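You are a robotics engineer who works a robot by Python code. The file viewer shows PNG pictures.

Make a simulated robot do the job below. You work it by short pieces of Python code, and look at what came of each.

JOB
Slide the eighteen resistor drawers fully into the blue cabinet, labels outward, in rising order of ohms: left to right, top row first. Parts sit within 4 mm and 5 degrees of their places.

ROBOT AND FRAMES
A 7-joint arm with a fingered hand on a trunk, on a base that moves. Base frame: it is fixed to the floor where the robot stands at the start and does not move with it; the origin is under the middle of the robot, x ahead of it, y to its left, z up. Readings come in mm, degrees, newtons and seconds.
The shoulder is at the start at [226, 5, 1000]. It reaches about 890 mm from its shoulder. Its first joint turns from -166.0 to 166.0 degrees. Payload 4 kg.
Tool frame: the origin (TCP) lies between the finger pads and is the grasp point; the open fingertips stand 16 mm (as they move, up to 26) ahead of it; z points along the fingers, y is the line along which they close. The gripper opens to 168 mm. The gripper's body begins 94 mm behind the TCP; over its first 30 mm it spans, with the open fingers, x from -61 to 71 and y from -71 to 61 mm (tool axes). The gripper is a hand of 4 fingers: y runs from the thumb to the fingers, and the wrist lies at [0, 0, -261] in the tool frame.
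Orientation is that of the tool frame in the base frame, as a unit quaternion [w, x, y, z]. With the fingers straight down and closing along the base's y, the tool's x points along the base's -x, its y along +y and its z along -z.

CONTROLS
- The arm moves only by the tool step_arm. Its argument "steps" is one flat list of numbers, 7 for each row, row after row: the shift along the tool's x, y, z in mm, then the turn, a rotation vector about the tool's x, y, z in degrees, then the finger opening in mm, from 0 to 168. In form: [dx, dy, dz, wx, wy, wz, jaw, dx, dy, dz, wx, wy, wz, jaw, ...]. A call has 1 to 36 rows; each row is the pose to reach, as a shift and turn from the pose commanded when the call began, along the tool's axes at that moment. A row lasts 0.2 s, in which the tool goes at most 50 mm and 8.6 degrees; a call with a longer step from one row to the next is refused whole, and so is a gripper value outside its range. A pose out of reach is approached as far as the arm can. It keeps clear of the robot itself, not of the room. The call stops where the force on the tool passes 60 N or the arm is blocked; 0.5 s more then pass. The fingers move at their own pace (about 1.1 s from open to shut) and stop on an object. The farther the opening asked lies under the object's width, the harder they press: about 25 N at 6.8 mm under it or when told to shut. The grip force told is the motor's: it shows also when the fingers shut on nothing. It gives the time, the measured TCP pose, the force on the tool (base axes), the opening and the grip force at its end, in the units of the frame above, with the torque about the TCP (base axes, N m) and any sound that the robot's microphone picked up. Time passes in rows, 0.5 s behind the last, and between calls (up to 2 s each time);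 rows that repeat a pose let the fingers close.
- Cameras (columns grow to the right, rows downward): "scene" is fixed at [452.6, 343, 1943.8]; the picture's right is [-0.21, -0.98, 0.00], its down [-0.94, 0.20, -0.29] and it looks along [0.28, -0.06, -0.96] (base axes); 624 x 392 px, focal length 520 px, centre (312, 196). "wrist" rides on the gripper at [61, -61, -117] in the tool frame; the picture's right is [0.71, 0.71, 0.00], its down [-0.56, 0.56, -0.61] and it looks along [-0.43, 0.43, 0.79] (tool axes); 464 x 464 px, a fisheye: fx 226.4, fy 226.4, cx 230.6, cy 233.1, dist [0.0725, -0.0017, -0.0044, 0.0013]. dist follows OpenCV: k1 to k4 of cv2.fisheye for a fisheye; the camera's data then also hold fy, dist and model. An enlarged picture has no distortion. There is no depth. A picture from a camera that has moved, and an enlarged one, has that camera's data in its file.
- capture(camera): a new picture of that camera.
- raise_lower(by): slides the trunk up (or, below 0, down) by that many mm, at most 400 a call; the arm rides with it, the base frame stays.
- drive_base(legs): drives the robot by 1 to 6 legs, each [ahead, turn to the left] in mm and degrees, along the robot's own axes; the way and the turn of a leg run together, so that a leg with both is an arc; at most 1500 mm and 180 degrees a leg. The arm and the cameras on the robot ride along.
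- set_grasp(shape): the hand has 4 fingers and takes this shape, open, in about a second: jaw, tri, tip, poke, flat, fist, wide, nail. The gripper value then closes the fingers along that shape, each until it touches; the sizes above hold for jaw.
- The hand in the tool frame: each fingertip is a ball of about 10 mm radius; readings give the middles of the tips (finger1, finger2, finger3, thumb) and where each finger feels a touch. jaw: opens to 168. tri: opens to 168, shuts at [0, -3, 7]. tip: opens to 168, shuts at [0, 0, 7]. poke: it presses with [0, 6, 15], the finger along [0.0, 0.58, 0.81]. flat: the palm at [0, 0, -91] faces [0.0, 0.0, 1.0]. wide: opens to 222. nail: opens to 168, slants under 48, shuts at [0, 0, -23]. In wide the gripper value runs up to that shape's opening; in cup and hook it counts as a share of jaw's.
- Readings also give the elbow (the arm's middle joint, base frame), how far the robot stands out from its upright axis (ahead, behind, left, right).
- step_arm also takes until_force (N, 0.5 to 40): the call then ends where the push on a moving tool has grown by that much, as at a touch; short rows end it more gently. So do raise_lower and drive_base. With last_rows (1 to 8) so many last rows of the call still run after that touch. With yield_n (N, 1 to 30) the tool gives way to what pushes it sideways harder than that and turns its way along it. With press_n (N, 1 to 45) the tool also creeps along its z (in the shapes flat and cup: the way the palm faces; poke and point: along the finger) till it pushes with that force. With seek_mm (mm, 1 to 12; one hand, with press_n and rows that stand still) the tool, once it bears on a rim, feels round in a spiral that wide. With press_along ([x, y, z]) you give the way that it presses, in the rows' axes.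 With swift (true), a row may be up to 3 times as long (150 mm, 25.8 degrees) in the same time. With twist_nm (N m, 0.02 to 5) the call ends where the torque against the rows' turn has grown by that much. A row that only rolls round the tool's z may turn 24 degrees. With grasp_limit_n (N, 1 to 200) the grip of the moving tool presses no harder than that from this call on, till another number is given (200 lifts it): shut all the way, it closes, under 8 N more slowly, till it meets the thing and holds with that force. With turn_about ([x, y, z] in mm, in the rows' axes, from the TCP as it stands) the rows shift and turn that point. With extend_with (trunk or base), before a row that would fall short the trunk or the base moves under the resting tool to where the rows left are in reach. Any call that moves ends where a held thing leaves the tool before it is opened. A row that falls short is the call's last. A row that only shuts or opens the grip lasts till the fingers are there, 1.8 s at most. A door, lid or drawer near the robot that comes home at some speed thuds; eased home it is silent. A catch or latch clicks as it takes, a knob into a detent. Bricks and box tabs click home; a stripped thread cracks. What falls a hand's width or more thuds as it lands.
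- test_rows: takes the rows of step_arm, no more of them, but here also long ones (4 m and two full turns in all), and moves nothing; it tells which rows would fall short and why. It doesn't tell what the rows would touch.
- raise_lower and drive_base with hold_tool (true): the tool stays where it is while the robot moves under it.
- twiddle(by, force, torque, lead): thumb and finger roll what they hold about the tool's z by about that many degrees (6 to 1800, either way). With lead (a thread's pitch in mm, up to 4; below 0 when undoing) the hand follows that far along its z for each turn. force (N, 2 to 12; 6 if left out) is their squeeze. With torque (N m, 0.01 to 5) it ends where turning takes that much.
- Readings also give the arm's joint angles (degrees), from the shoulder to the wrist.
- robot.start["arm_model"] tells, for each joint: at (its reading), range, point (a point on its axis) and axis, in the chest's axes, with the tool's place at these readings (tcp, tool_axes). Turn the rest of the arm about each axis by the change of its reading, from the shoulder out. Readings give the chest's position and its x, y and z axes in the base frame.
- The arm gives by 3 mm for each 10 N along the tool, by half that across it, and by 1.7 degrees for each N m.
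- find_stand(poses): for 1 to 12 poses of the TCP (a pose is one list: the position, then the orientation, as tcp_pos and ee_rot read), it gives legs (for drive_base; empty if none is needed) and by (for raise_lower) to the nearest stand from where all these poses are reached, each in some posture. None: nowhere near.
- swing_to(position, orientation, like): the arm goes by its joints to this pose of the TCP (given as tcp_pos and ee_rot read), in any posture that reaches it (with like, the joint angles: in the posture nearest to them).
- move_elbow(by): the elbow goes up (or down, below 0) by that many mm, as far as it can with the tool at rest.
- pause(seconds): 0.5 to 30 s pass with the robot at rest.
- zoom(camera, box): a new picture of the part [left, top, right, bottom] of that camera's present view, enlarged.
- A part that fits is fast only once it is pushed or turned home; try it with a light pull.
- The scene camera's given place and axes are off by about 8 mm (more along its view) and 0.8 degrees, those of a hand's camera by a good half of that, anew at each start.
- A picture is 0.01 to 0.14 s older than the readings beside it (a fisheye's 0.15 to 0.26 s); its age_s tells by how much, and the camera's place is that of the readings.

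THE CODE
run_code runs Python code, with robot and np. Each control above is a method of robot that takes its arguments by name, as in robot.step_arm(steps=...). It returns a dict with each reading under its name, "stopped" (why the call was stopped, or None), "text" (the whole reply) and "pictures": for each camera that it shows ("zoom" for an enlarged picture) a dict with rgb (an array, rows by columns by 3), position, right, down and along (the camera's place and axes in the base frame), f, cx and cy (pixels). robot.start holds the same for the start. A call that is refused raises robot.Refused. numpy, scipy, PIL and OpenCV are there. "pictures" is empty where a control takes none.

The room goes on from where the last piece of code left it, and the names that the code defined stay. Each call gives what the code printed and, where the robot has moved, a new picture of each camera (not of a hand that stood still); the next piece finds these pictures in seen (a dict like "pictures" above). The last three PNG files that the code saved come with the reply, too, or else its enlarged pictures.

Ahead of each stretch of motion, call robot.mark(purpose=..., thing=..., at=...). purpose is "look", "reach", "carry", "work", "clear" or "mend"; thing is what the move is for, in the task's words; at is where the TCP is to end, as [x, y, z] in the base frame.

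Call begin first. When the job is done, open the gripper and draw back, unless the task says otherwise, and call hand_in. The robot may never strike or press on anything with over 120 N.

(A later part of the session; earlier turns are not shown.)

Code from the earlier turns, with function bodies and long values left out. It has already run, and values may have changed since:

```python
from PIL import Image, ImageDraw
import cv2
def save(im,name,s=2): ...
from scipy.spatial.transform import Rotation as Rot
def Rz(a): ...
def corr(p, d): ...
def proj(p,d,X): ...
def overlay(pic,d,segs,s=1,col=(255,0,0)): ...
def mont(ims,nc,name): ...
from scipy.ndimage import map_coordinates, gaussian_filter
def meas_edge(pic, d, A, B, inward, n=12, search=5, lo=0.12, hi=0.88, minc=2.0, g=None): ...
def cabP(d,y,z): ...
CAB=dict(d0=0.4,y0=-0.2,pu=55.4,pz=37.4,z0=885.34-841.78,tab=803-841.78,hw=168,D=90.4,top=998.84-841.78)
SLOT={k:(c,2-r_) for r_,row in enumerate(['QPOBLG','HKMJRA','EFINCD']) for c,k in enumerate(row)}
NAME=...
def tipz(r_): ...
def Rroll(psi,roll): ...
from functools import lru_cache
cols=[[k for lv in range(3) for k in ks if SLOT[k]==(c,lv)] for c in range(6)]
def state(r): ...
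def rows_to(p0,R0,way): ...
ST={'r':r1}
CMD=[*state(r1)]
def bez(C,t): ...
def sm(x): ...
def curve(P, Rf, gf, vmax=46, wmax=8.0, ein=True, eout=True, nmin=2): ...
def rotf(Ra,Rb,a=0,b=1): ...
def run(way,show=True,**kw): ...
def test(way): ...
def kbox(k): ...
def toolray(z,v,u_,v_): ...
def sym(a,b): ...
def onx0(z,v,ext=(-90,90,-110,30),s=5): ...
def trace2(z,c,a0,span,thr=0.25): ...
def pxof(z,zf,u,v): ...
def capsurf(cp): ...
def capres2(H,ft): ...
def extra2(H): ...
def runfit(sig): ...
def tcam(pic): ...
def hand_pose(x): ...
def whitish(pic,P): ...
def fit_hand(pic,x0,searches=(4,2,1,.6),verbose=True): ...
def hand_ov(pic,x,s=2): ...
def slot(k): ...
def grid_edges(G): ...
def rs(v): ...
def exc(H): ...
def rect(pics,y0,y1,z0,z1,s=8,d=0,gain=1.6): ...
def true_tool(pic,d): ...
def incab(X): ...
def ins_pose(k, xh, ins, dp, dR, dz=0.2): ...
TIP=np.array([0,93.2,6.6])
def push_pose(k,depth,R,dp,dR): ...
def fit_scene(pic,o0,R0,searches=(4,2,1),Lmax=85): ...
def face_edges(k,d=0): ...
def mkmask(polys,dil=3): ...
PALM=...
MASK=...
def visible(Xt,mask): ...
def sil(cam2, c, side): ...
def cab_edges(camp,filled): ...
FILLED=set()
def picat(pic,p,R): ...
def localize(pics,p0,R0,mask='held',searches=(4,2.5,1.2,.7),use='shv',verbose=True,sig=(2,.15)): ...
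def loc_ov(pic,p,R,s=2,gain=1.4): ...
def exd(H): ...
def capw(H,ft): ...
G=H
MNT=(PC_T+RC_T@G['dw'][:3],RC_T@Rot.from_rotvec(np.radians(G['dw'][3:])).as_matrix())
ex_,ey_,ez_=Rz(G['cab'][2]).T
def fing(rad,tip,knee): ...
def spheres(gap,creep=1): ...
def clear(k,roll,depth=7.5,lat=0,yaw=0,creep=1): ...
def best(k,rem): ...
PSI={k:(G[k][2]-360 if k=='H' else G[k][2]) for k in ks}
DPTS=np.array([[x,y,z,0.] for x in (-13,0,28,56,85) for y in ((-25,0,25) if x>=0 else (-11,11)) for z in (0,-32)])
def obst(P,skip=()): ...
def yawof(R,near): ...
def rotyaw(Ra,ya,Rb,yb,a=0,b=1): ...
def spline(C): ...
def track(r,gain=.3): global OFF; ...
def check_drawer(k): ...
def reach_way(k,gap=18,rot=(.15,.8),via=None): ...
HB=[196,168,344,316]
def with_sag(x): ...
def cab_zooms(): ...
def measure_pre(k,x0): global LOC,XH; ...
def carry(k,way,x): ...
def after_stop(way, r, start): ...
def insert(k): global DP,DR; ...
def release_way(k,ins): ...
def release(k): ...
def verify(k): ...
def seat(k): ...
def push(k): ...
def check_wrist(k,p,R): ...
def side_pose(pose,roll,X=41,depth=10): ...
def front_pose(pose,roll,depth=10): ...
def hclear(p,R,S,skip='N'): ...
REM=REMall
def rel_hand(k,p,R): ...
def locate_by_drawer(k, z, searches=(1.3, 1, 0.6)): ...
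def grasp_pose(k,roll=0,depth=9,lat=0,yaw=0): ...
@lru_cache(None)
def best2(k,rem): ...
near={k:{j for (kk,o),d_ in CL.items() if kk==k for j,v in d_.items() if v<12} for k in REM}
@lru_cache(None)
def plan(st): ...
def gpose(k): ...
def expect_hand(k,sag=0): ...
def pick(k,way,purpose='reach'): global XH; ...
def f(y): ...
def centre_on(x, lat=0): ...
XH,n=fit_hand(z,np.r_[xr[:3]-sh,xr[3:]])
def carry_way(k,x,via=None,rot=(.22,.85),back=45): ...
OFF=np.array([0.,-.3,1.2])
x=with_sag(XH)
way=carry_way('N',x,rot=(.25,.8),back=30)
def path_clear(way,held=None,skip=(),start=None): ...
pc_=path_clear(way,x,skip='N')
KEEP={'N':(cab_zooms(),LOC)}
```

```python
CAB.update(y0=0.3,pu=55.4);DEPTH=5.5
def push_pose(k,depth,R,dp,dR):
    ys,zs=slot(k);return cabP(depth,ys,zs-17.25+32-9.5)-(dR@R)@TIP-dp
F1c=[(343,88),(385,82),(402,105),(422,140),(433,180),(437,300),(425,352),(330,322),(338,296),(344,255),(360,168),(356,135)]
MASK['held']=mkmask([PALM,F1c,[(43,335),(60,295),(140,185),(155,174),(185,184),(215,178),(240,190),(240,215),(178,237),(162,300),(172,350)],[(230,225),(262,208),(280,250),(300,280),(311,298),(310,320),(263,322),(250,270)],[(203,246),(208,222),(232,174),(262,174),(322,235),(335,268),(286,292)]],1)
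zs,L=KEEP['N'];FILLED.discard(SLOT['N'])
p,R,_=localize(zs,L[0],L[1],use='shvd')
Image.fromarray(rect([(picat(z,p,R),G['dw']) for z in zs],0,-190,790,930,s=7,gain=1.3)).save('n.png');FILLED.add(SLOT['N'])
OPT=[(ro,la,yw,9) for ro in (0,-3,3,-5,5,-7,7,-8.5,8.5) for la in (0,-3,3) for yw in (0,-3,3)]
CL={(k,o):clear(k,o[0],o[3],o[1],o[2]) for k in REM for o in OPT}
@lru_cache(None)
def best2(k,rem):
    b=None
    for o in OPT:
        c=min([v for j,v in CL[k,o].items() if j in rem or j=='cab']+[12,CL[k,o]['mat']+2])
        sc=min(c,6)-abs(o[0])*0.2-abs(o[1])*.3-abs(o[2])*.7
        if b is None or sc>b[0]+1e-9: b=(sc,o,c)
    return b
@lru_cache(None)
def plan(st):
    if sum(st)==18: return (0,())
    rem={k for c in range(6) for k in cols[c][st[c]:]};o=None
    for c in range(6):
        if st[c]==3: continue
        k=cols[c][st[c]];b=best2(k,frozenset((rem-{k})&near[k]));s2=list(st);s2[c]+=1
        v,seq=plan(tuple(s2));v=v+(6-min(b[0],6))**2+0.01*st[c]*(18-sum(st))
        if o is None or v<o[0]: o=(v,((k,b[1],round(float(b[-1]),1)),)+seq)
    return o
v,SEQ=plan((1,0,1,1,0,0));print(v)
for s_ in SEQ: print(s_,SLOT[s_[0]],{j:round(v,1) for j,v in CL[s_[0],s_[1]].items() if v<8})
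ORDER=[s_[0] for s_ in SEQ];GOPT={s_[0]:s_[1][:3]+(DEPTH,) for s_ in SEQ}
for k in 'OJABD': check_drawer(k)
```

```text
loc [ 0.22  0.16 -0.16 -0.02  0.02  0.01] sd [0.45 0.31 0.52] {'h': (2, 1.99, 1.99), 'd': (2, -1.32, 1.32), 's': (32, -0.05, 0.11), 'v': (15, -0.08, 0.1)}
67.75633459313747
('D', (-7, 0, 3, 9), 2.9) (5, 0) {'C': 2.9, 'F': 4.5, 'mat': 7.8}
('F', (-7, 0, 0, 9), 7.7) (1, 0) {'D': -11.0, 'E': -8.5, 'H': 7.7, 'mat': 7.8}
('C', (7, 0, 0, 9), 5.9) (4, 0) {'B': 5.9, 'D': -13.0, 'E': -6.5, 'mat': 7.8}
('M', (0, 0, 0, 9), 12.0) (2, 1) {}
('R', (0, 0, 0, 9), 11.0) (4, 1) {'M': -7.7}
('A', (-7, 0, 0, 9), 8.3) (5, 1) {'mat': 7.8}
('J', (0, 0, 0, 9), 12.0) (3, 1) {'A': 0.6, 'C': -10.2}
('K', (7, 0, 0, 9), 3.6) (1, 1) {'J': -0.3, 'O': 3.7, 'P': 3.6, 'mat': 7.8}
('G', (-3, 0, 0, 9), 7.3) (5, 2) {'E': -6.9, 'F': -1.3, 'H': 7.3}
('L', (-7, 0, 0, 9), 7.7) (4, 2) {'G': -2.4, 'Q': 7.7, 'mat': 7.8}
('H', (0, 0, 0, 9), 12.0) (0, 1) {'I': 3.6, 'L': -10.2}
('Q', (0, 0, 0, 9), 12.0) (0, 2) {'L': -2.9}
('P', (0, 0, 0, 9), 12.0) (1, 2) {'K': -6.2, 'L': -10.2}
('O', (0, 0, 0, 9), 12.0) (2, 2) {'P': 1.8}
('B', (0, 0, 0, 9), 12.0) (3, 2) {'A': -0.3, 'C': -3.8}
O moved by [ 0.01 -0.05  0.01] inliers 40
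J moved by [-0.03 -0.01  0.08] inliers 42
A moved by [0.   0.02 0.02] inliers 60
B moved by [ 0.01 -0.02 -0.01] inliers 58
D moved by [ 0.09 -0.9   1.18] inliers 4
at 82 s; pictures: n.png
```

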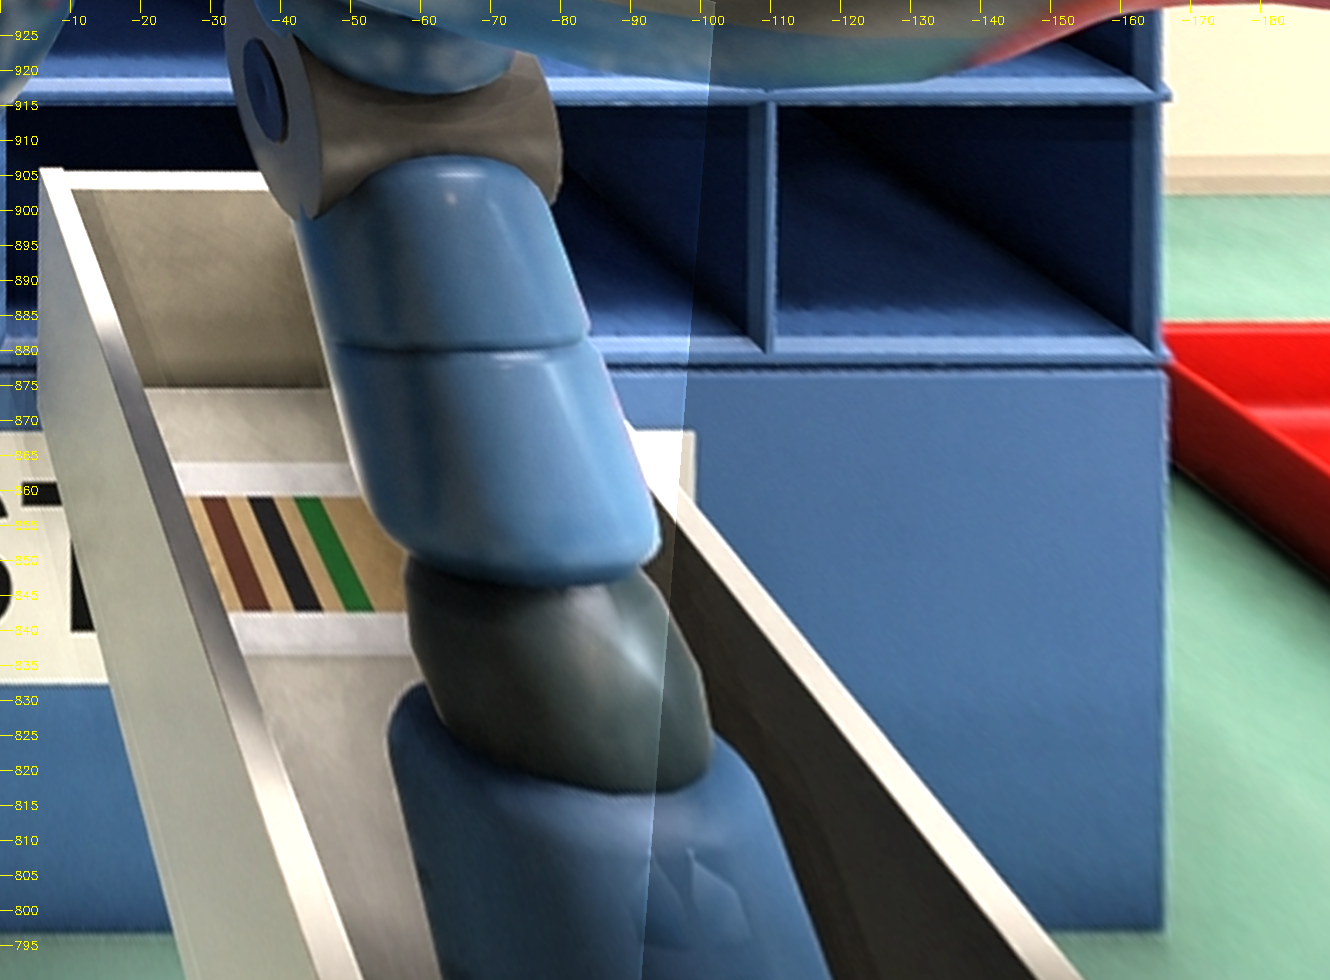

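```python
HB2=[190,160,344,316]
def reach_way(k,gap=20,rot=(.15,.8),via=None,tg=(.08,.4)):
    p0,R0=CMD;pg,Rg=gpose(k);pg=pg-OFF;zt=max(G['zt']+80,p0[2]-40)
    a=p0-ex_*45;top=np.r_[pg[:2],zt]
    C=[p0,p0-ex_*22+[0,0,1],a+[0,0,4]]+([np.array(v,float) for v in via] if via else [(a+top)/2])+[top,pg+[0,0,60],pg+[0,0,34]]
    S=spline(C);Rf=rotyaw(R0,yawof(R0,0),Rg,PSI[k]+GOPT[k][2],*rot)
    way=curve(S,Rf,lambda t:0,vmax=46,wmax=8.2,eout=False)
    if np.linalg.norm(way[-2][0]-way[-1][0])>30:
        ts=np.linspace(.6,1,200);i=np.argmin([abs(np.linalg.norm(S(t)-way[-1][0])-np.linalg.norm(S(t)-way[-2][0]))+100*(np.linalg.norm(S(t)-way[-1][0])>45) for t in ts])
        way=way[:-1]+[(S(ts[i]),Rf(ts[i]),gap),way[-1]]
    way=[(p,R,float(max(gap,168-30*i))) for i,(p,R,_) in enumerate(way)]
    return way+[(pg+[0,0,h],Rg,gap) for h in (18,8,4.5,4)]
def approach(k,way):
    global XA
    robot.mark(purpose='reach',thing=NAME[k]+' drawer',at=[float(v) for v in way[-1][0]-[0,0,4]])
    r=run(way);ST['z']=z=robot.zoom(camera='wrist',box=HB2)['pictures']['zoom']
    e=rel_hand(k,CMD[0]+OFF,CMD[1]);XA,n=fit_hand(z,e,(3,1.5,1,.6));save(hand_ov(z,XA),'h.png',1)
    sh=centre_on(XA,GOPT[k][1]);print('shift',CMD[1]@sh,'turn off',XA[3:]-e[3:])
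    ok=(not r['stopped']) and 'touch' not in r and n>70 and np.abs(CMD[1]@sh+[0,0,4]).max()<4 and np.abs(XA[3:]-e[3:]).max()<2 and r['finger_gap']<25
    return ok
def grip(k):
    global XH,OFF
    p0,R0=CMD;sh=centre_on(XA,GOPT[k][1]);pg=p0+R0@sh
    OFF=.5*OFF+.5*(gpose(k)[0]-pg)
    robot.mark(purpose='reach',thing=NAME[k]+' drawer',at=[float(v) for v in pg])
    r=run([(p0+(pg-p0)*.8,R0,20),(pg,R0,20),(pg,R0,0)],grasp_limit_n=12);print(r['fingertips'])
    if 'touch' not in r: return False
    e=np.r_[XA[:3]-sh,XA[3:]];z=robot.zoom(camera='wrist',box=HB)['pictures']['zoom'];XH,n=fit_hand(z,e);save(hand_ov(z,XH),'h.png',1)
    return n>70 and abs(XH[4]-e[4])<3.5 and r['finger_gap']<3
SAG=2.6
k='D';way=reach_way(k);pc_=path_clear(way,skip=k);print(len(way),test(way).split('\n')[0],pc_)
print(np.array([np.r_[incab(w[0]),yawof(w[1],0),w[2]] for w in way]))
```

```text
14 every row is in reach {'C': (6.3, 13), 'cab': (4.5, 0), 'tab30': (4.0, 0)}
[[-118.17  -27.49  904.3     6.93  168.  ]
 [-151.94  -37.43  906.56    7.75  138.  ]
 [-187.83  -58.78  907.93    8.84  108.  ]
 [-222.42  -82.23  908.97    9.68   78.  ]
 [-256.62 -106.24  910.12   10.45   48.  ]
 [-290.76 -130.33  911.42   11.21   20.  ]
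 [-324.91 -154.43  911.85   12.06   20.  ]
 [-358.61 -178.22  906.62   13.36   20.  ]
 [-367.97 -184.83  889.98   13.38   20.  ]
 [-368.59 -185.26  869.5    13.38   20.  ]
 [-368.59 -185.26  853.5    13.38   20.  ]
 [-368.59 -185.26  843.5    13.38   20.  ]
 [-368.59 -185.26  840.     13.38   20.  ]
 [-368.59 -185.26  839.5    13.38   20.  ]]
at 82 s; pictures: scene, wrist
```

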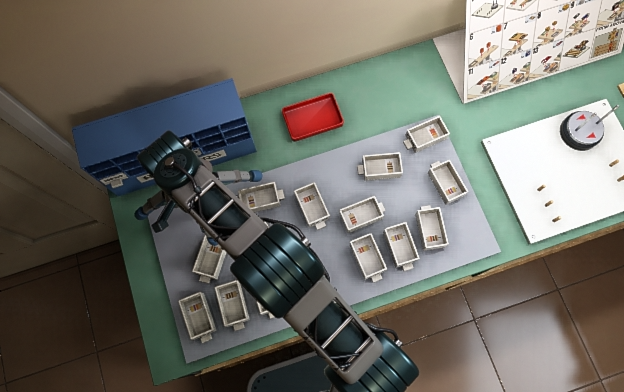

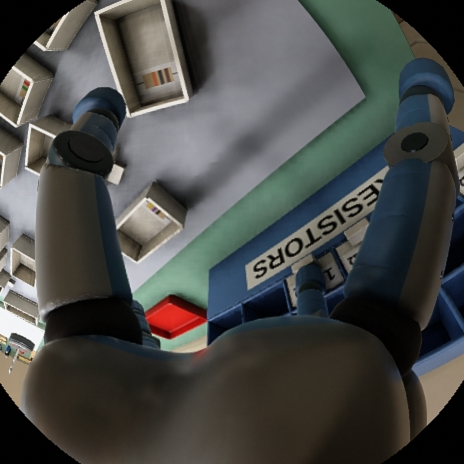

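```python
def reach_way(k,gap=20,rot=(.15,.8),via=None):
    p0,R0=CMD;pg,Rg=gpose(k);pg=pg-OFF;zt=max(G['zt']+80,p0[2]-40)
    p1=p0-ex_*5+[0,0,3];a=p1-ex_*45;top=np.r_[pg[:2],zt]
    C=[p1,p1-ex_*22+[0,0,3],a+[0,0,4]]+([np.array(v,float) for v in via] if via else [(a+top)/2])+[top,pg+[0,0,60],pg+[0,0,34]]
    S=spline(C);Rf=rotyaw(R0,yawof(R0,0),Rg,PSI[k]+GOPT[k][2],*rot)
    way=curve(S,Rf,lambda t:0,vmax=46,wmax=8.2,eout=False)
    if np.linalg.norm(way[-2][0]-way[-1][0])>30:
        ts=np.linspace(.6,1,200);i=np.argmin([abs(np.linalg.norm(S(t)-way[-1][0])-np.linalg.norm(S(t)-way[-2][0]))+100*(np.linalg.norm(S(t)-way[-1][0])>45) for t in ts])
        way=way[:-1]+[(S(ts[i]),Rf(ts[i]),gap),way[-1]]
    way=[(p1,R0,168)]+[(p,R,float(max(gap,160-30*i))) for i,(p,R,_) in enumerate(way)]
    return way+[(pg+[0,0,h],Rg,gap) for h in (18,8,4.5,4)]
way=reach_way(k);print(len(way),test(way).split('\n')[0],path_clear(way,skip=k))
if approach(k,way): print(grip(k))
```

```text
15 every row is in reach {'C': (6.3, 14), 'cab': (-2.4, 0), 'tab30': (4.8, 0)}
t 85.5 stop None tcp [554.2 339.9 840.1] err [-0.21  1.29  0.6 ] [ 0.05  0.09 -0.04] F [0.1, -0.7, 0.3] gap 20.8 0.0 q [69.3, -101.5, 12.9, 136.9, 7.4, 32.9, 21.1] [("joints allow a turn about the tool's z of", [160.0, -190.0])]
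in hand [ 0.19 -0.95  4.22  6.19  0.66 -3.19] n 146 inl 145 med 0.16
shift [-0.17  0.25 -3.47] turn off [-0.81  0.48 -0.19]
t 87.7 stop None tcp [555.1 339.8 837.6] err [0.85 0.94 1.57] [ 0.05  0.09 -0.04] F [0.5, -0.3, 0.1] gap 0.4 11.6 q [69.2, -101.4, 13.6, 137.0, 7.4, 32.1, 21.2] [('touch', [None, [-0.3, 1.7, 6.9], None, [-0.1, -0.9, 5.8]]), ("joints allow a turn about the tool's z of", [160.0, -190.0])]
[[117.8, 0.6, -7.7], [-0.3, 8.2, 5.6], [-118.9, 0.2, -8.2], [-0.8, -8.4, 6.4]]
in hand [-0.23 -1.48  0.67  6.26  1.12 -3.01] n 137 inl 137 med 0.19
True
at 88 s; pictures: scene, wrist, h.png
```

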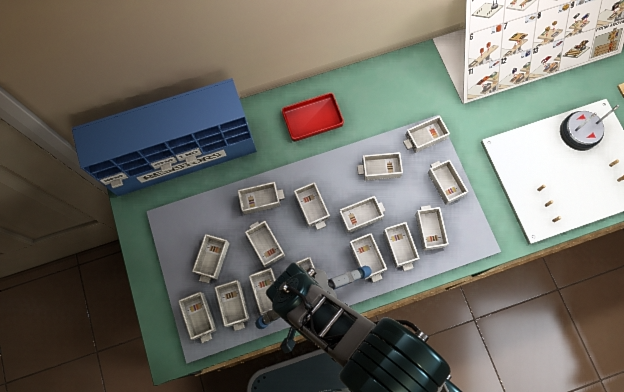

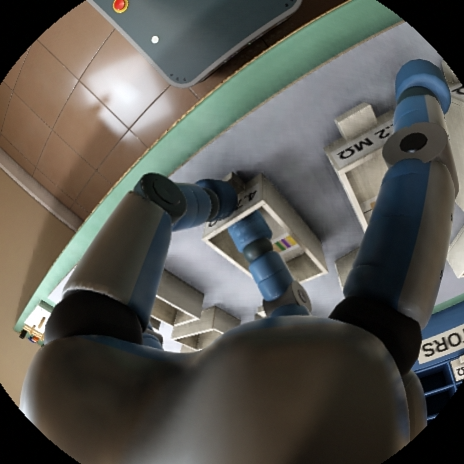

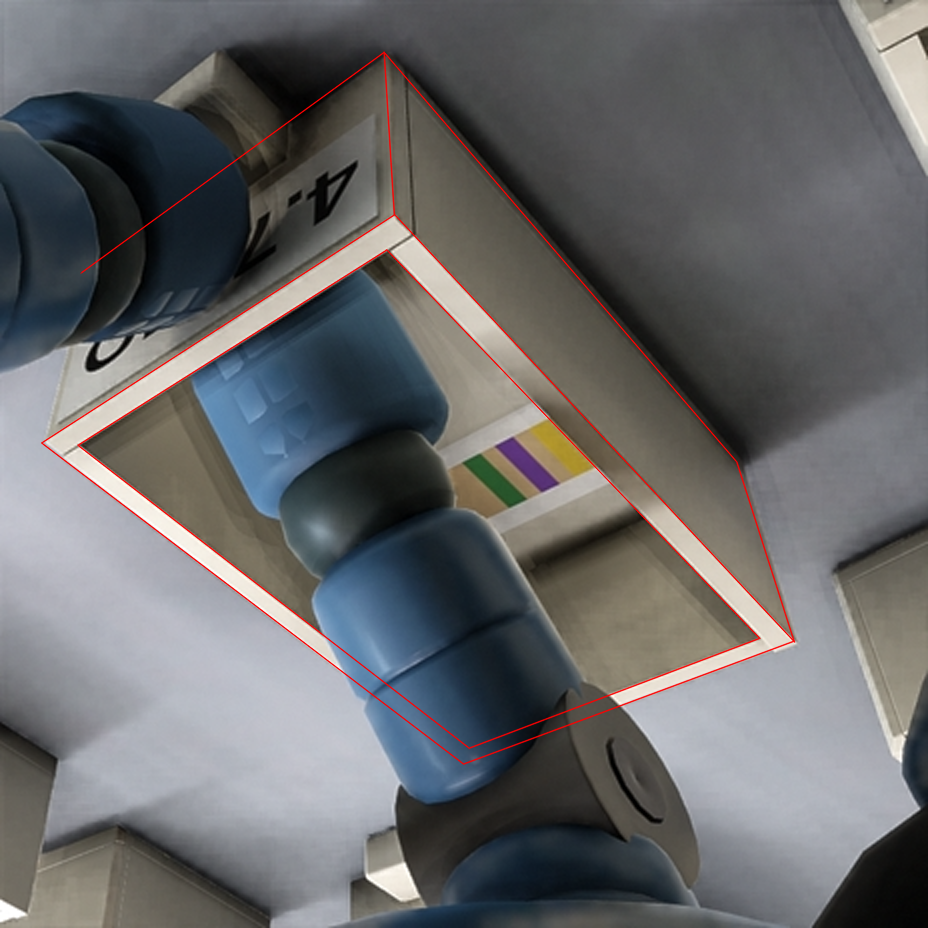

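```python
def scene_check(name='s.png'):
    zs=[robot.zoom(camera='scene',box=b)['pictures']['zoom'] for b in ([76,130,180,198],[152,110,256,178])]
    ims=[]
    for z in zs:
        E=[]
        for k,sl in SLOT.items():
            if sl in FILLED:
                ys,zc=slot(k);zb=zc-17.25;E+=[(cabP(-13,ys+11,zb+8),cabP(-13,ys-11,zb+8)),(cabP(0,ys+25,zb+32),cabP(0,ys+15,zb+32))]
        q=dict(z);q['rgb']=np.clip(z['rgb']*1.3,0,255).astype(np.uint8);ims.append(overlay(q,G['ds'],E,1.5))
    mont(ims,2,name)
scene_check()
def do_carry(k,**kw):
    x=with_sag(XH);way=carry_way(k,x,**kw);pc_=path_clear(way,x,skip=k);t=test(way).split('\n')[0];print(len(way),t,pc_)
    if t.startswith('every') and min([v[0] for v in pc_.values()]+[99])>2: return carry(k,way,x)
do_carry('D')
```

```text
12 every row is in reach {'C': (2.9, 0), 'F': (14.0, 0), 'cab': (11.7, 11)}
t 90.3 stop None tcp [819.7 419.1 914.5] err [-0.05  0.46  0.93] [-0.04  0.14 -0.01] F [0.1, 0.2, -0.4] gap 0.7 12.1 q [43.3, -63.6, 36.8, 80.3, 14.3, 61.7, 3.9] [('touch', [None, [-0.1, 1.9, 5.7], None, [-0.2, -0.9, 5.9]]), ("joints allow a turn about the tool's z of", [170.0, -170.0])]
in hand [-0.31 -0.47 -0.09  6.17  4.85 -1.2 ] n 119 inl 115 med 0.24
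loc [ 0.73 -0.96 -2.16  0.02 -0.   -0.03] sd [0.7  0.31 0.5 ] {'h': (8, -0.72, 0.72), 's': (43, -0.04, 0.06)}
back centre [-11.37   1.45  -4.69] tilt [-0.16  2.41  1.56] true-cmd [ 0.82 -0.93 -1.41]
at 90 s; pictures: scene, wrist, s.png, h.png
```

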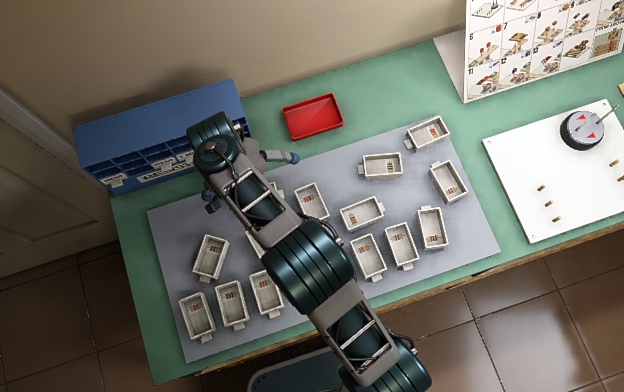

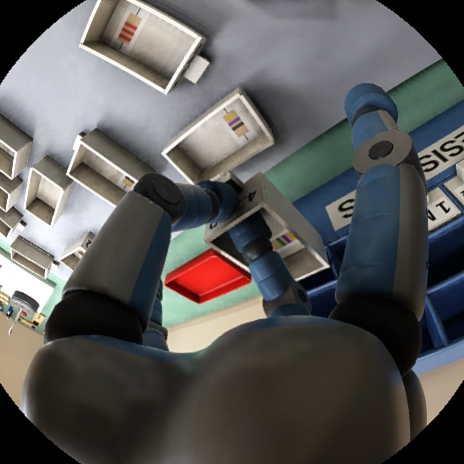

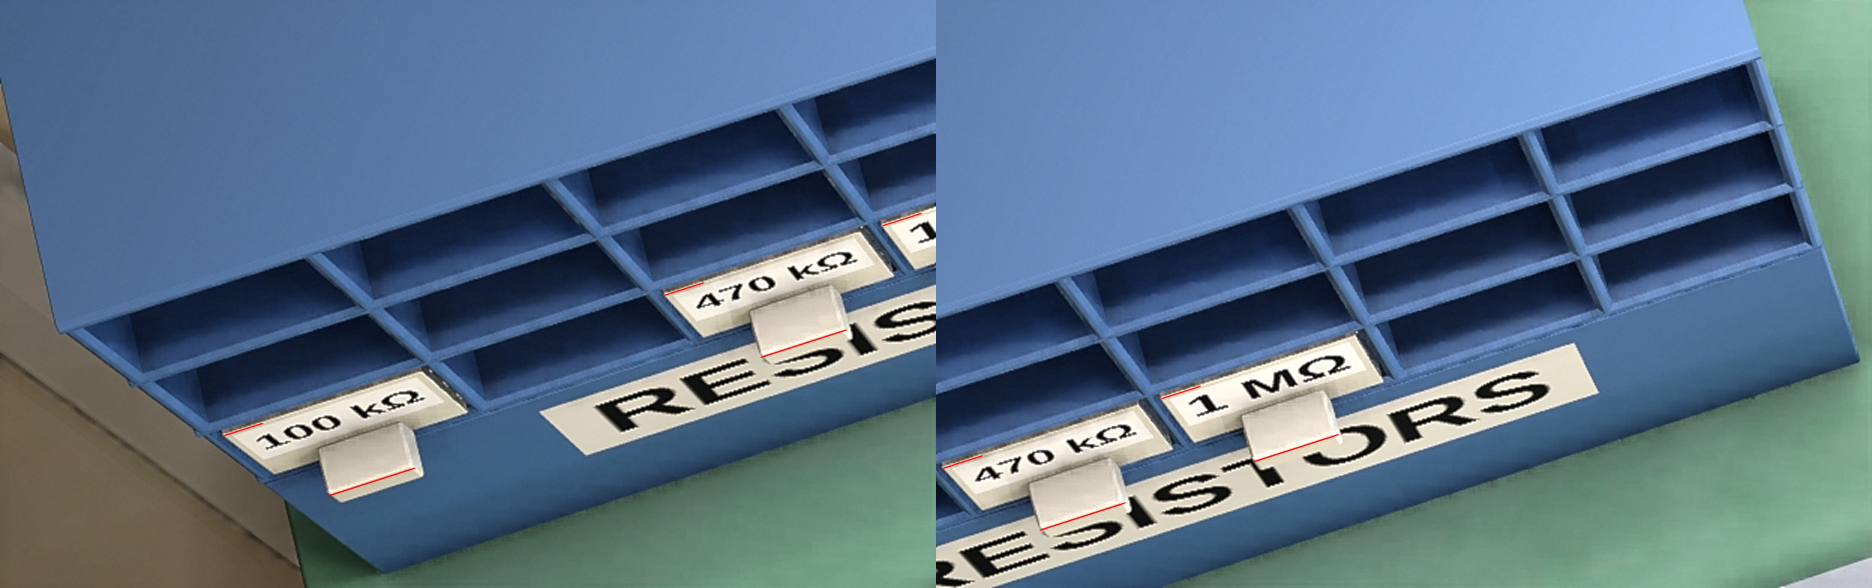

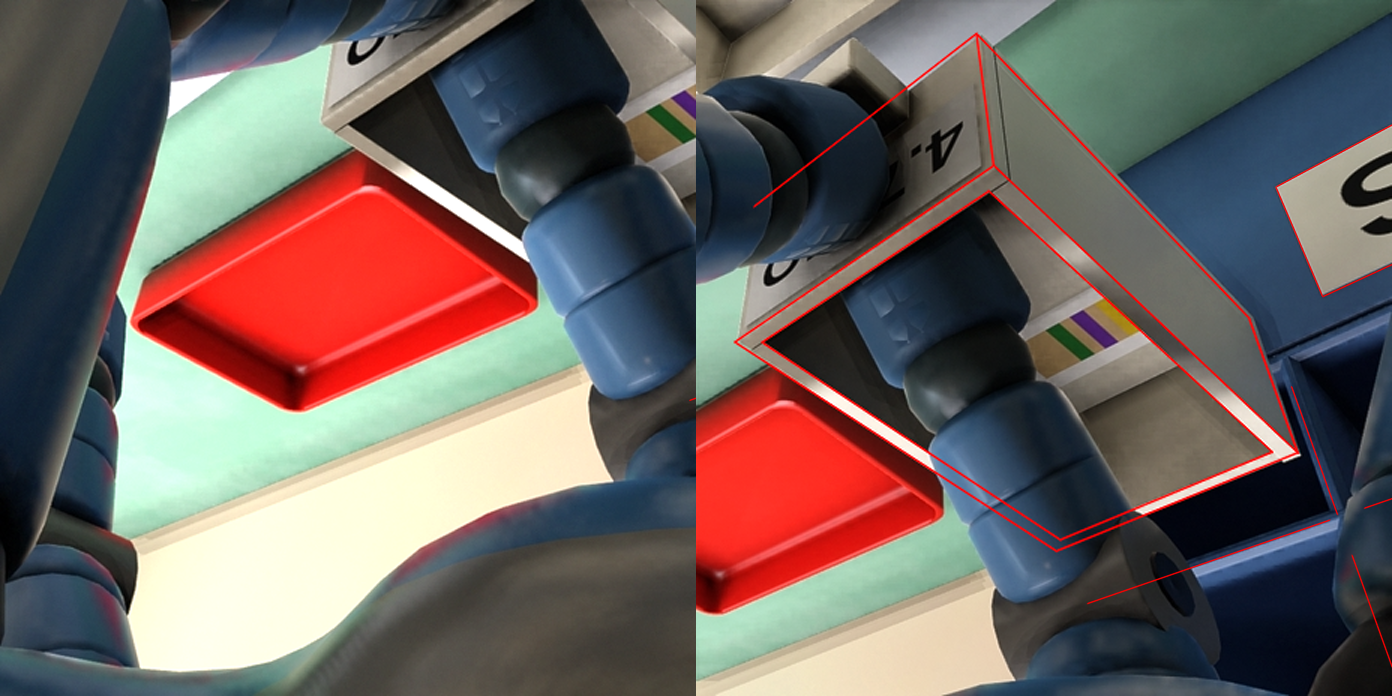

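```python
zb=robot.zoom(camera='wrist',box=[290,245,355,325])['pictures']['zoom'];zd=robot.zoom(camera='wrist',box=[405,170,464,350])['pictures']['zoom']
p,R,_=LOC
mont([loc_ov(zb,p,R,2,2.),loc_ov(zd,p,R,2,1.5)],2,'n.png')
Image.fromarray(rect([(picat(z,p,R),G['dw']) for z in cab_zooms()+[zb,zd]],10,-190,820,960,s=7,gain=1.8)).save('v.png')
```

```text
at 90 s; pictures: n.png, v.png
```

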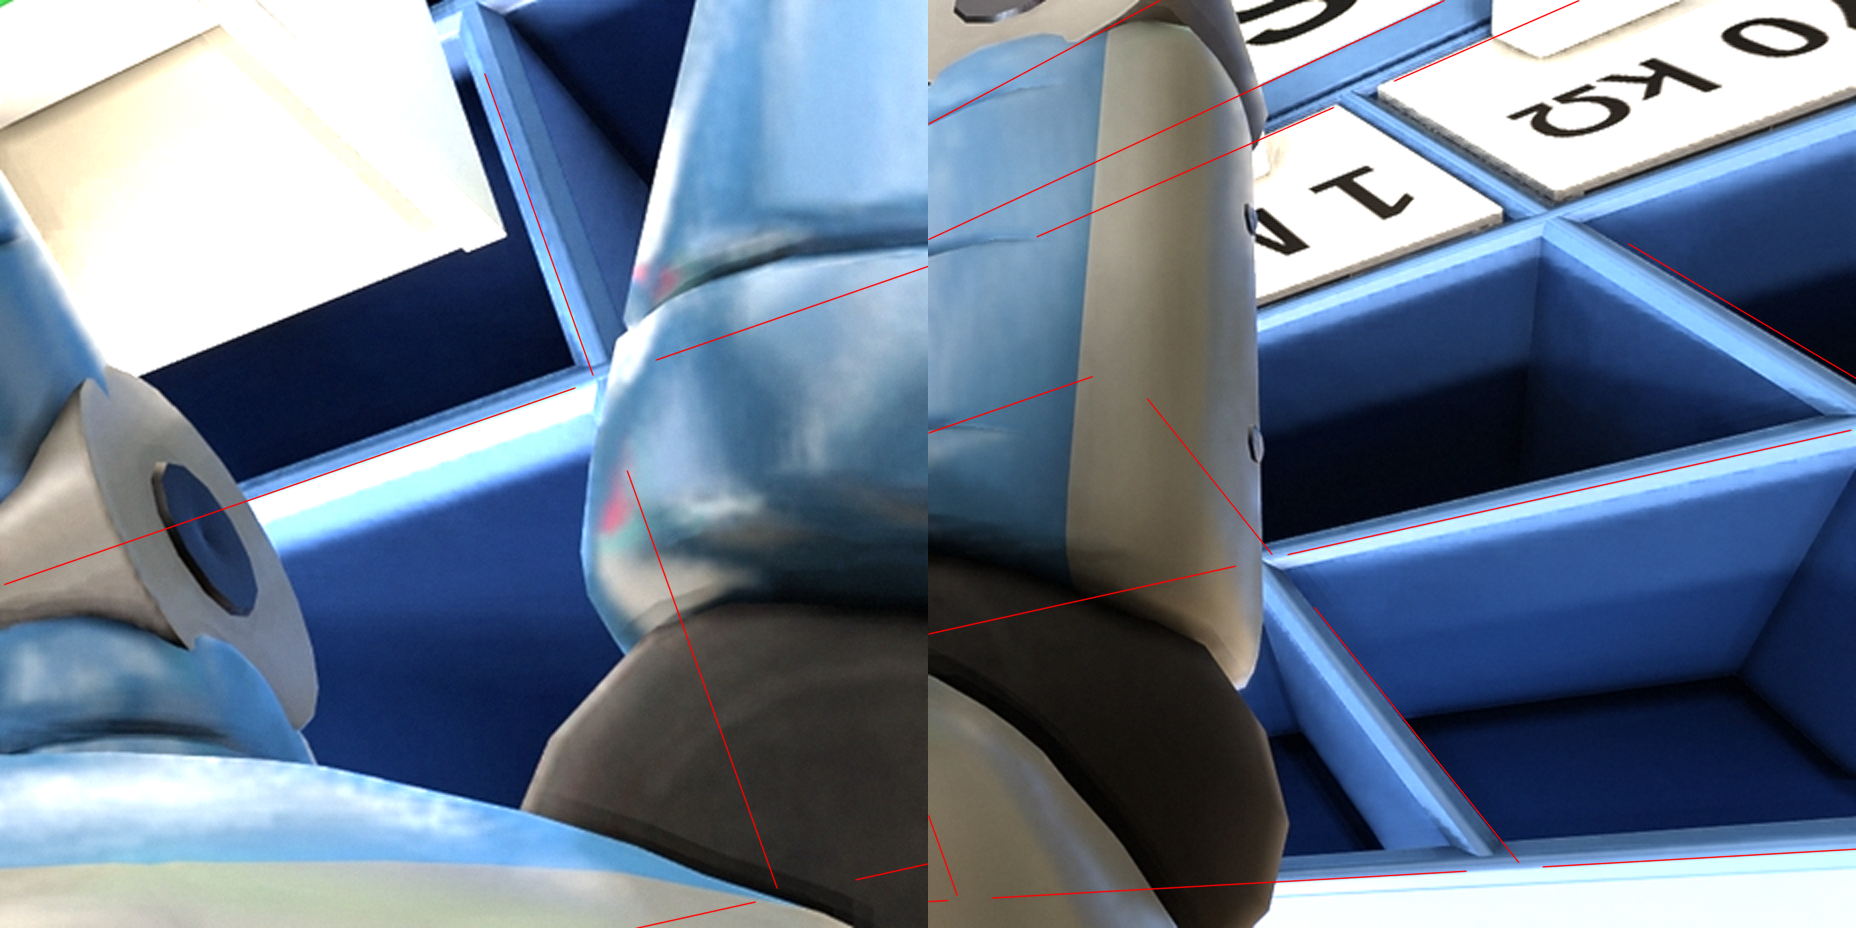

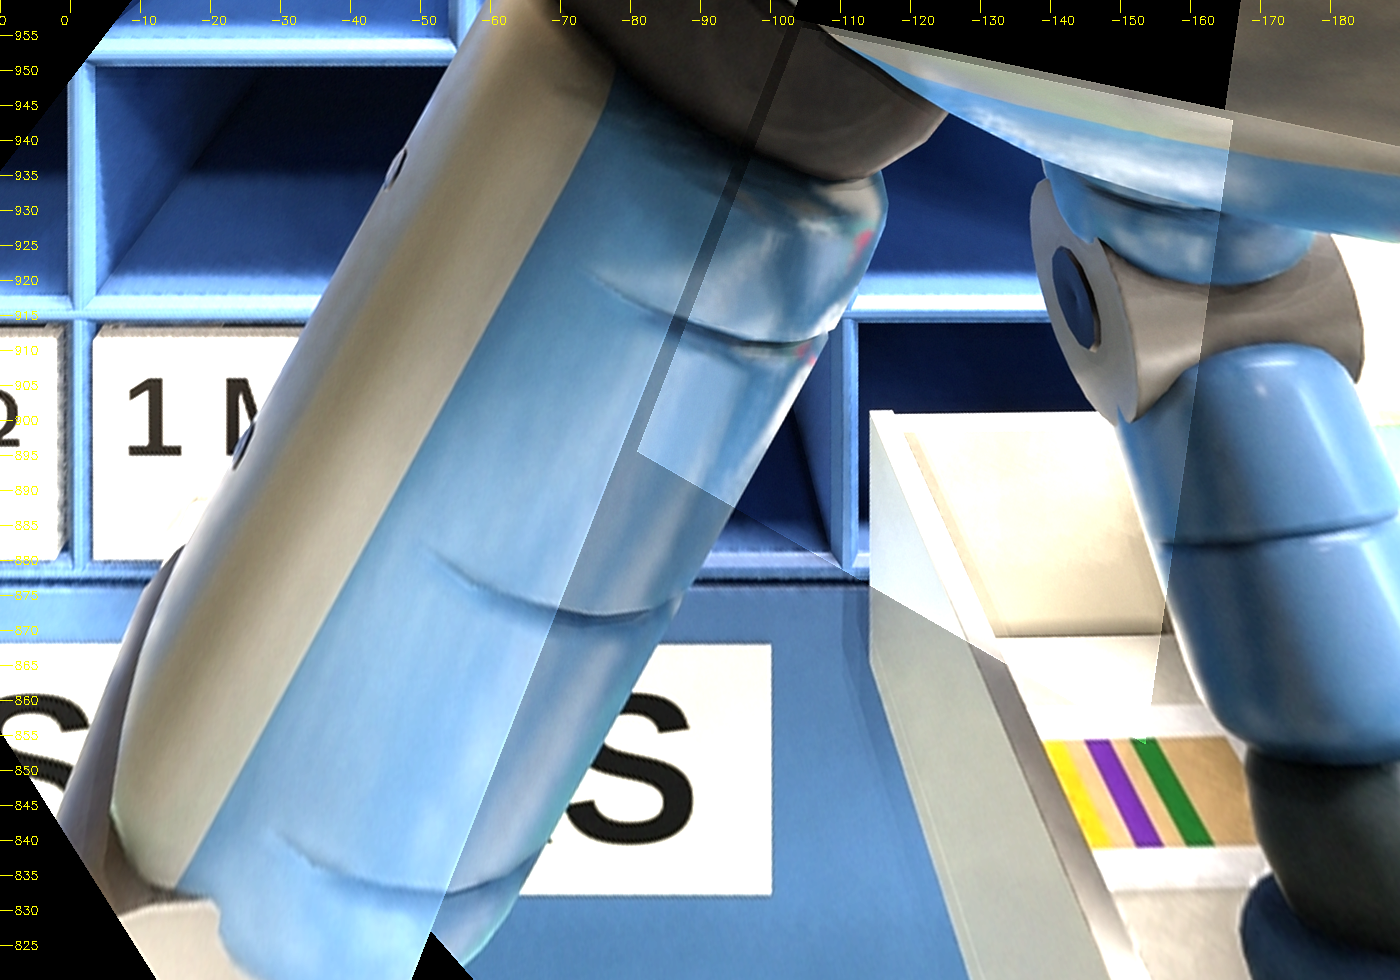

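```python
def lgray(pic):
    if '_l' not in pic: pic['_l']=gaussian_filter(45*np.log(pic['rgb'].astype(float).mean(2)+4),0.8)
    return pic['_l']
import inspect
def localize(pics,p0,R0,mask='held',searches=(3.5,2,1.2,.7),use='shv',verbose=True,sig=(2,.15)):
    x=np.zeros(6)
    def pose(x): return p0+x[:3],Rot.from_rotvec(np.radians(x[3:])).as_matrix()@R0
    for mm in searches:
        p,R=pose(x);E=cab_edges(p+R@MNT[0],FILLED);D=[]
        for pic in pics:
            q=picat(pic,p,R);oc,Rc=corr(q,G['dw']);X=[];pp=[];nn=[];ww=[];tt=[]
            for A,B,n,ty in E:
                if ty not in use: continue
                cz=(((A+B)/2-oc)@Rc)[2]
                if cz<40: continue
                P2=proj(q,G['dw'],np.array([(A+B)/2,(A+B)/2+n]));sc=np.linalg.norm(P2[1]-P2[0])
                if np.abs(P2[0]-232).max()>600 or sc<.35: continue
                for s,pt_,N,c in meas_edge(q,G['dw'],A,B,n,n=10,search=float(np.clip(mm*sc,2,25)),lo=.06,hi=.94,minc=10 if ty in 'sd' else 5,g=None if ty in 'sd' else lgray(pic)):
                    Y=A+s*(B-A)
                    if not visible((np.array([Y+n*min(mm,1.5),Y-n*min(mm,1.5)])-p)@R,mask).all(): continue
                    X.append(Y);pp.append(pt_);nn.append(N);ww.append(1/max(.4,(.2 if ty=='s' else .3)*sc));tt.append(ty)
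            if X: D.append((pic,np.array(X),np.array(pp),np.array(nn),np.array(ww),np.array(tt)))
        def f(y):
            p,R=pose(y);return np.concatenate([((proj(picat(pic,p,R),G['dw'],X)-pp)*nn).sum(1)*ww for pic,X,pp,nn,ww,tt in D])
        for it in range(5):
            r_=f(x);J=np.array([(f(x+1e-3*e)-r_)/1e-3 for e in np.eye(6)]).T;w=.35/np.sqrt(1+(r_/max(1.2,mm*1.5))**2)
            Pr=np.diag(1/np.array([sig[0]]*3+[sig[1]]*3)**2);Hs=(J*w[:,None]).T@(J*w[:,None])+Pr
            x=x-np.linalg.solve(Hs,(J*w[:,None]).T@(r_*w)+Pr@x)
    r_=f(x);tt=np.concatenate([d[5] for d in D]);sd=np.sqrt(np.diag(np.linalg.inv(Hs)))
    if verbose: print('loc',x,'sd',sd[:3],{str(t):(int((tt==t).sum()),round(float(np.median(r_[tt==t])),2),round(float(np.median(np.abs(r_[tt==t]))),2)) for t in sorted(set(tt))})
    return pose(x)+(sd,)
def cab_zooms():
    return [robot.zoom(camera='wrist',box=b)['pictures']['zoom'] for b in ([155,215,270,355],[280,200,360,325],[405,150,464,350])]
def measure_pre(k,x0):
    global XH,LOC
    z=robot.zoom(camera='wrist',box=HB)['pictures']['zoom'];XH,n=fit_hand(z,x0)
    zs=cab_zooms();LOC=localize(zs,CMD[0]+OFF,CMD[1],use='shvd')
    p,R,sd=LOC;o,Rd=hand_pose(XH);bc=incab(p+R@(o+Rd@np.array([G['len'],0,-16])))
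    print('back centre',bc-[0,*slot(k)],'tilt',Rot.from_matrix(Rz(G['cab'][2]).T@R@Rd).as_euler('xyz',degrees=True),'true-cmd',p-CMD[0])
    im=hand_ov(z,XH,1);q=dict(z);q['rgb']=im
    mont([loc_ov(zs[0],p,R,1.3),loc_ov(q,p,R,1.3,1.1),loc_ov(zs[1],p,R,1.3,1.6)],3,'h.png')
    return n>70 and sd[:3].max()<.9 and np.abs(p-CMD[0]-OFF).max()<3.2 and XH[4]<8
FD=0.9
print(measure_pre('D',XH))
```

```text
in hand [-0.18 -0.6  -0.33  6.26  4.94 -1.28] n 113 inl 109 med 0.21
loc [-1.39 -1.13  0.51  0.09  0.09  0.02] sd [0.49 0.29 0.43] {'d': (4, -0.32, 0.32), 'h': (20, 1.23, 1.23), 's': (40, 0.45, 0.45), 'v': (17, 1.35, 1.35)}
back centre [-13.7    1.69  -2.05] tilt [0.   2.58 1.54] true-cmd [-1.29 -1.1   1.26]
True
at 90 s; pictures: h.png
```

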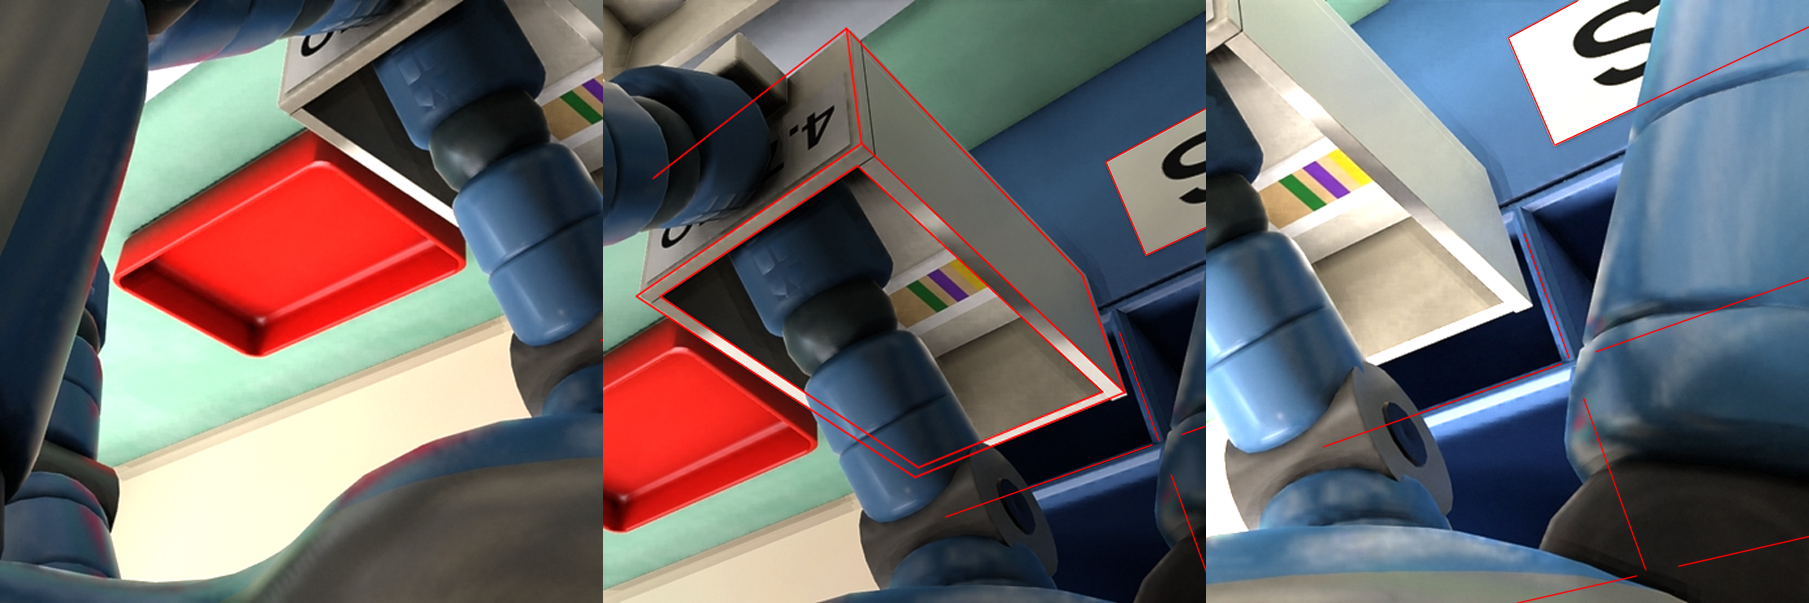

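```python
NOSE=np.array([[.8+1.15*np.cos(a),1.15*np.sin(a)] for a in np.radians(np.arange(90,271,15))]+[[1.6,1.85],[1.6,-1.85]])
print(measure_pre('D',XH))
def verify(k):
    za=robot.zoom(camera='wrist',box=[150,215,290,360])['pictures']['zoom'];zb=robot.zoom(camera='wrist',box=[262,200,375,325])['pictures']['zoom']
    p,R,sd=localize([za,zb],CMD[0]+DP,DR@CMD[1],mask='open',use='shvd');t=incab(p+R@TIP);print('tip depth',t-[0,*slot(k)],'true-cmd',p-CMD[0])
    ys,zs=slot(k);im=rect([(picat(za,p,R),G['dw']),(picat(zb,p,R),G['dw'])],ys+45,ys-45,zs-35,zs+25,s=6,gain=1.2)
    a=lambda y,z:(int((ys+45-y)*6),int((zs+25-z)*6))
    cv2.rectangle(im,a(ys+25,zs-17.25),a(ys-25,zs+14.75),(255,0,0),1);Image.fromarray(im).save('v.png')
    return t[0]
seat('D')
```

```text
in hand [ 0.02 -0.91 -0.77  6.52  5.09 -1.37] n 102 inl 97 med 0.23
loc [-1.28 -0.96  0.37  0.04  0.07 -0.02] sd [0.44 0.27 0.38] {'d': (4, -0.17, 0.17), 'h': (20, 0.56, 0.56), 's': (40, 0.18, 0.32), 'v': (17, 0.47, 0.47)}
back centre [-13.95   1.96  -2.  ] tilt [0.21 2.72 1.41] true-cmd [-1.19 -0.93  1.12]
True
t 92.5 stop None tcp [858.5 424.5 911.5] err [ 0.94  1.14 -0.31] [-0.01 -0.05  0.18] F [0.3, 0.1, -0.5] gap 0.1 11.7 q [39.1, -58.1, 40.9, 73.9, 16.3, 61.2, 2.1] [('touch', [None, [0.2, 1.5, 6.4], None, [-0.2, -1.4, 6.9]]), ("joints allow a turn about the tool's z of", [170.0, -170.0])]
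t 95.0 stop None tcp [744.6 410.4 906.7] err [-0.13  0.6   2.63] [ 0.06 -0.03  0.06] F [-0.6, -0.5, -0.6] gap 166.0 0.0 q [54.6, -74.2, 26.5, 97.7, 1.4, 53.3, 17.7] [("joints allow a turn about the tool's z of", [150.0, -190.0])]
t 99.3 stop stopped in row 19: the force on the tool changed by as much as was asked; the commanded pose now lies on the row's line, as far along as the tool got tcp [814.1 419.1 906. ] err [-7.87 -0.04  1.93] [ 0.07 -0.19  0.06] F [-2.5, 0.5, 0.3] gap 166.5 0.1 q [46.2, -61.7, 35.8, 82.9, 1.2, 58.8, 13.5] [('touch', [None, [-1.4, 99.2, 10.9], None, None]), ("joints allow a turn about the tool's z of", [160.0, -180.0]), ('stopped in row 19', "the force on the tool changed by as much as was asked; the commanded pose now lies on the row's line, as far along as the tool got")]
loc [ 1.85 -0.2   0.77  0.01 -0.03 -0.01] sd [1.02 0.33 0.94] {'d': (2, -0.02, 0.03), 's': (26, 0.23, 0.23)}
tip depth [-7.3  -0.44  6.08] true-cmd [ 0.66 -1.12  1.89]
at 99 s; pictures: scene, wrist, h.png, v.png
```

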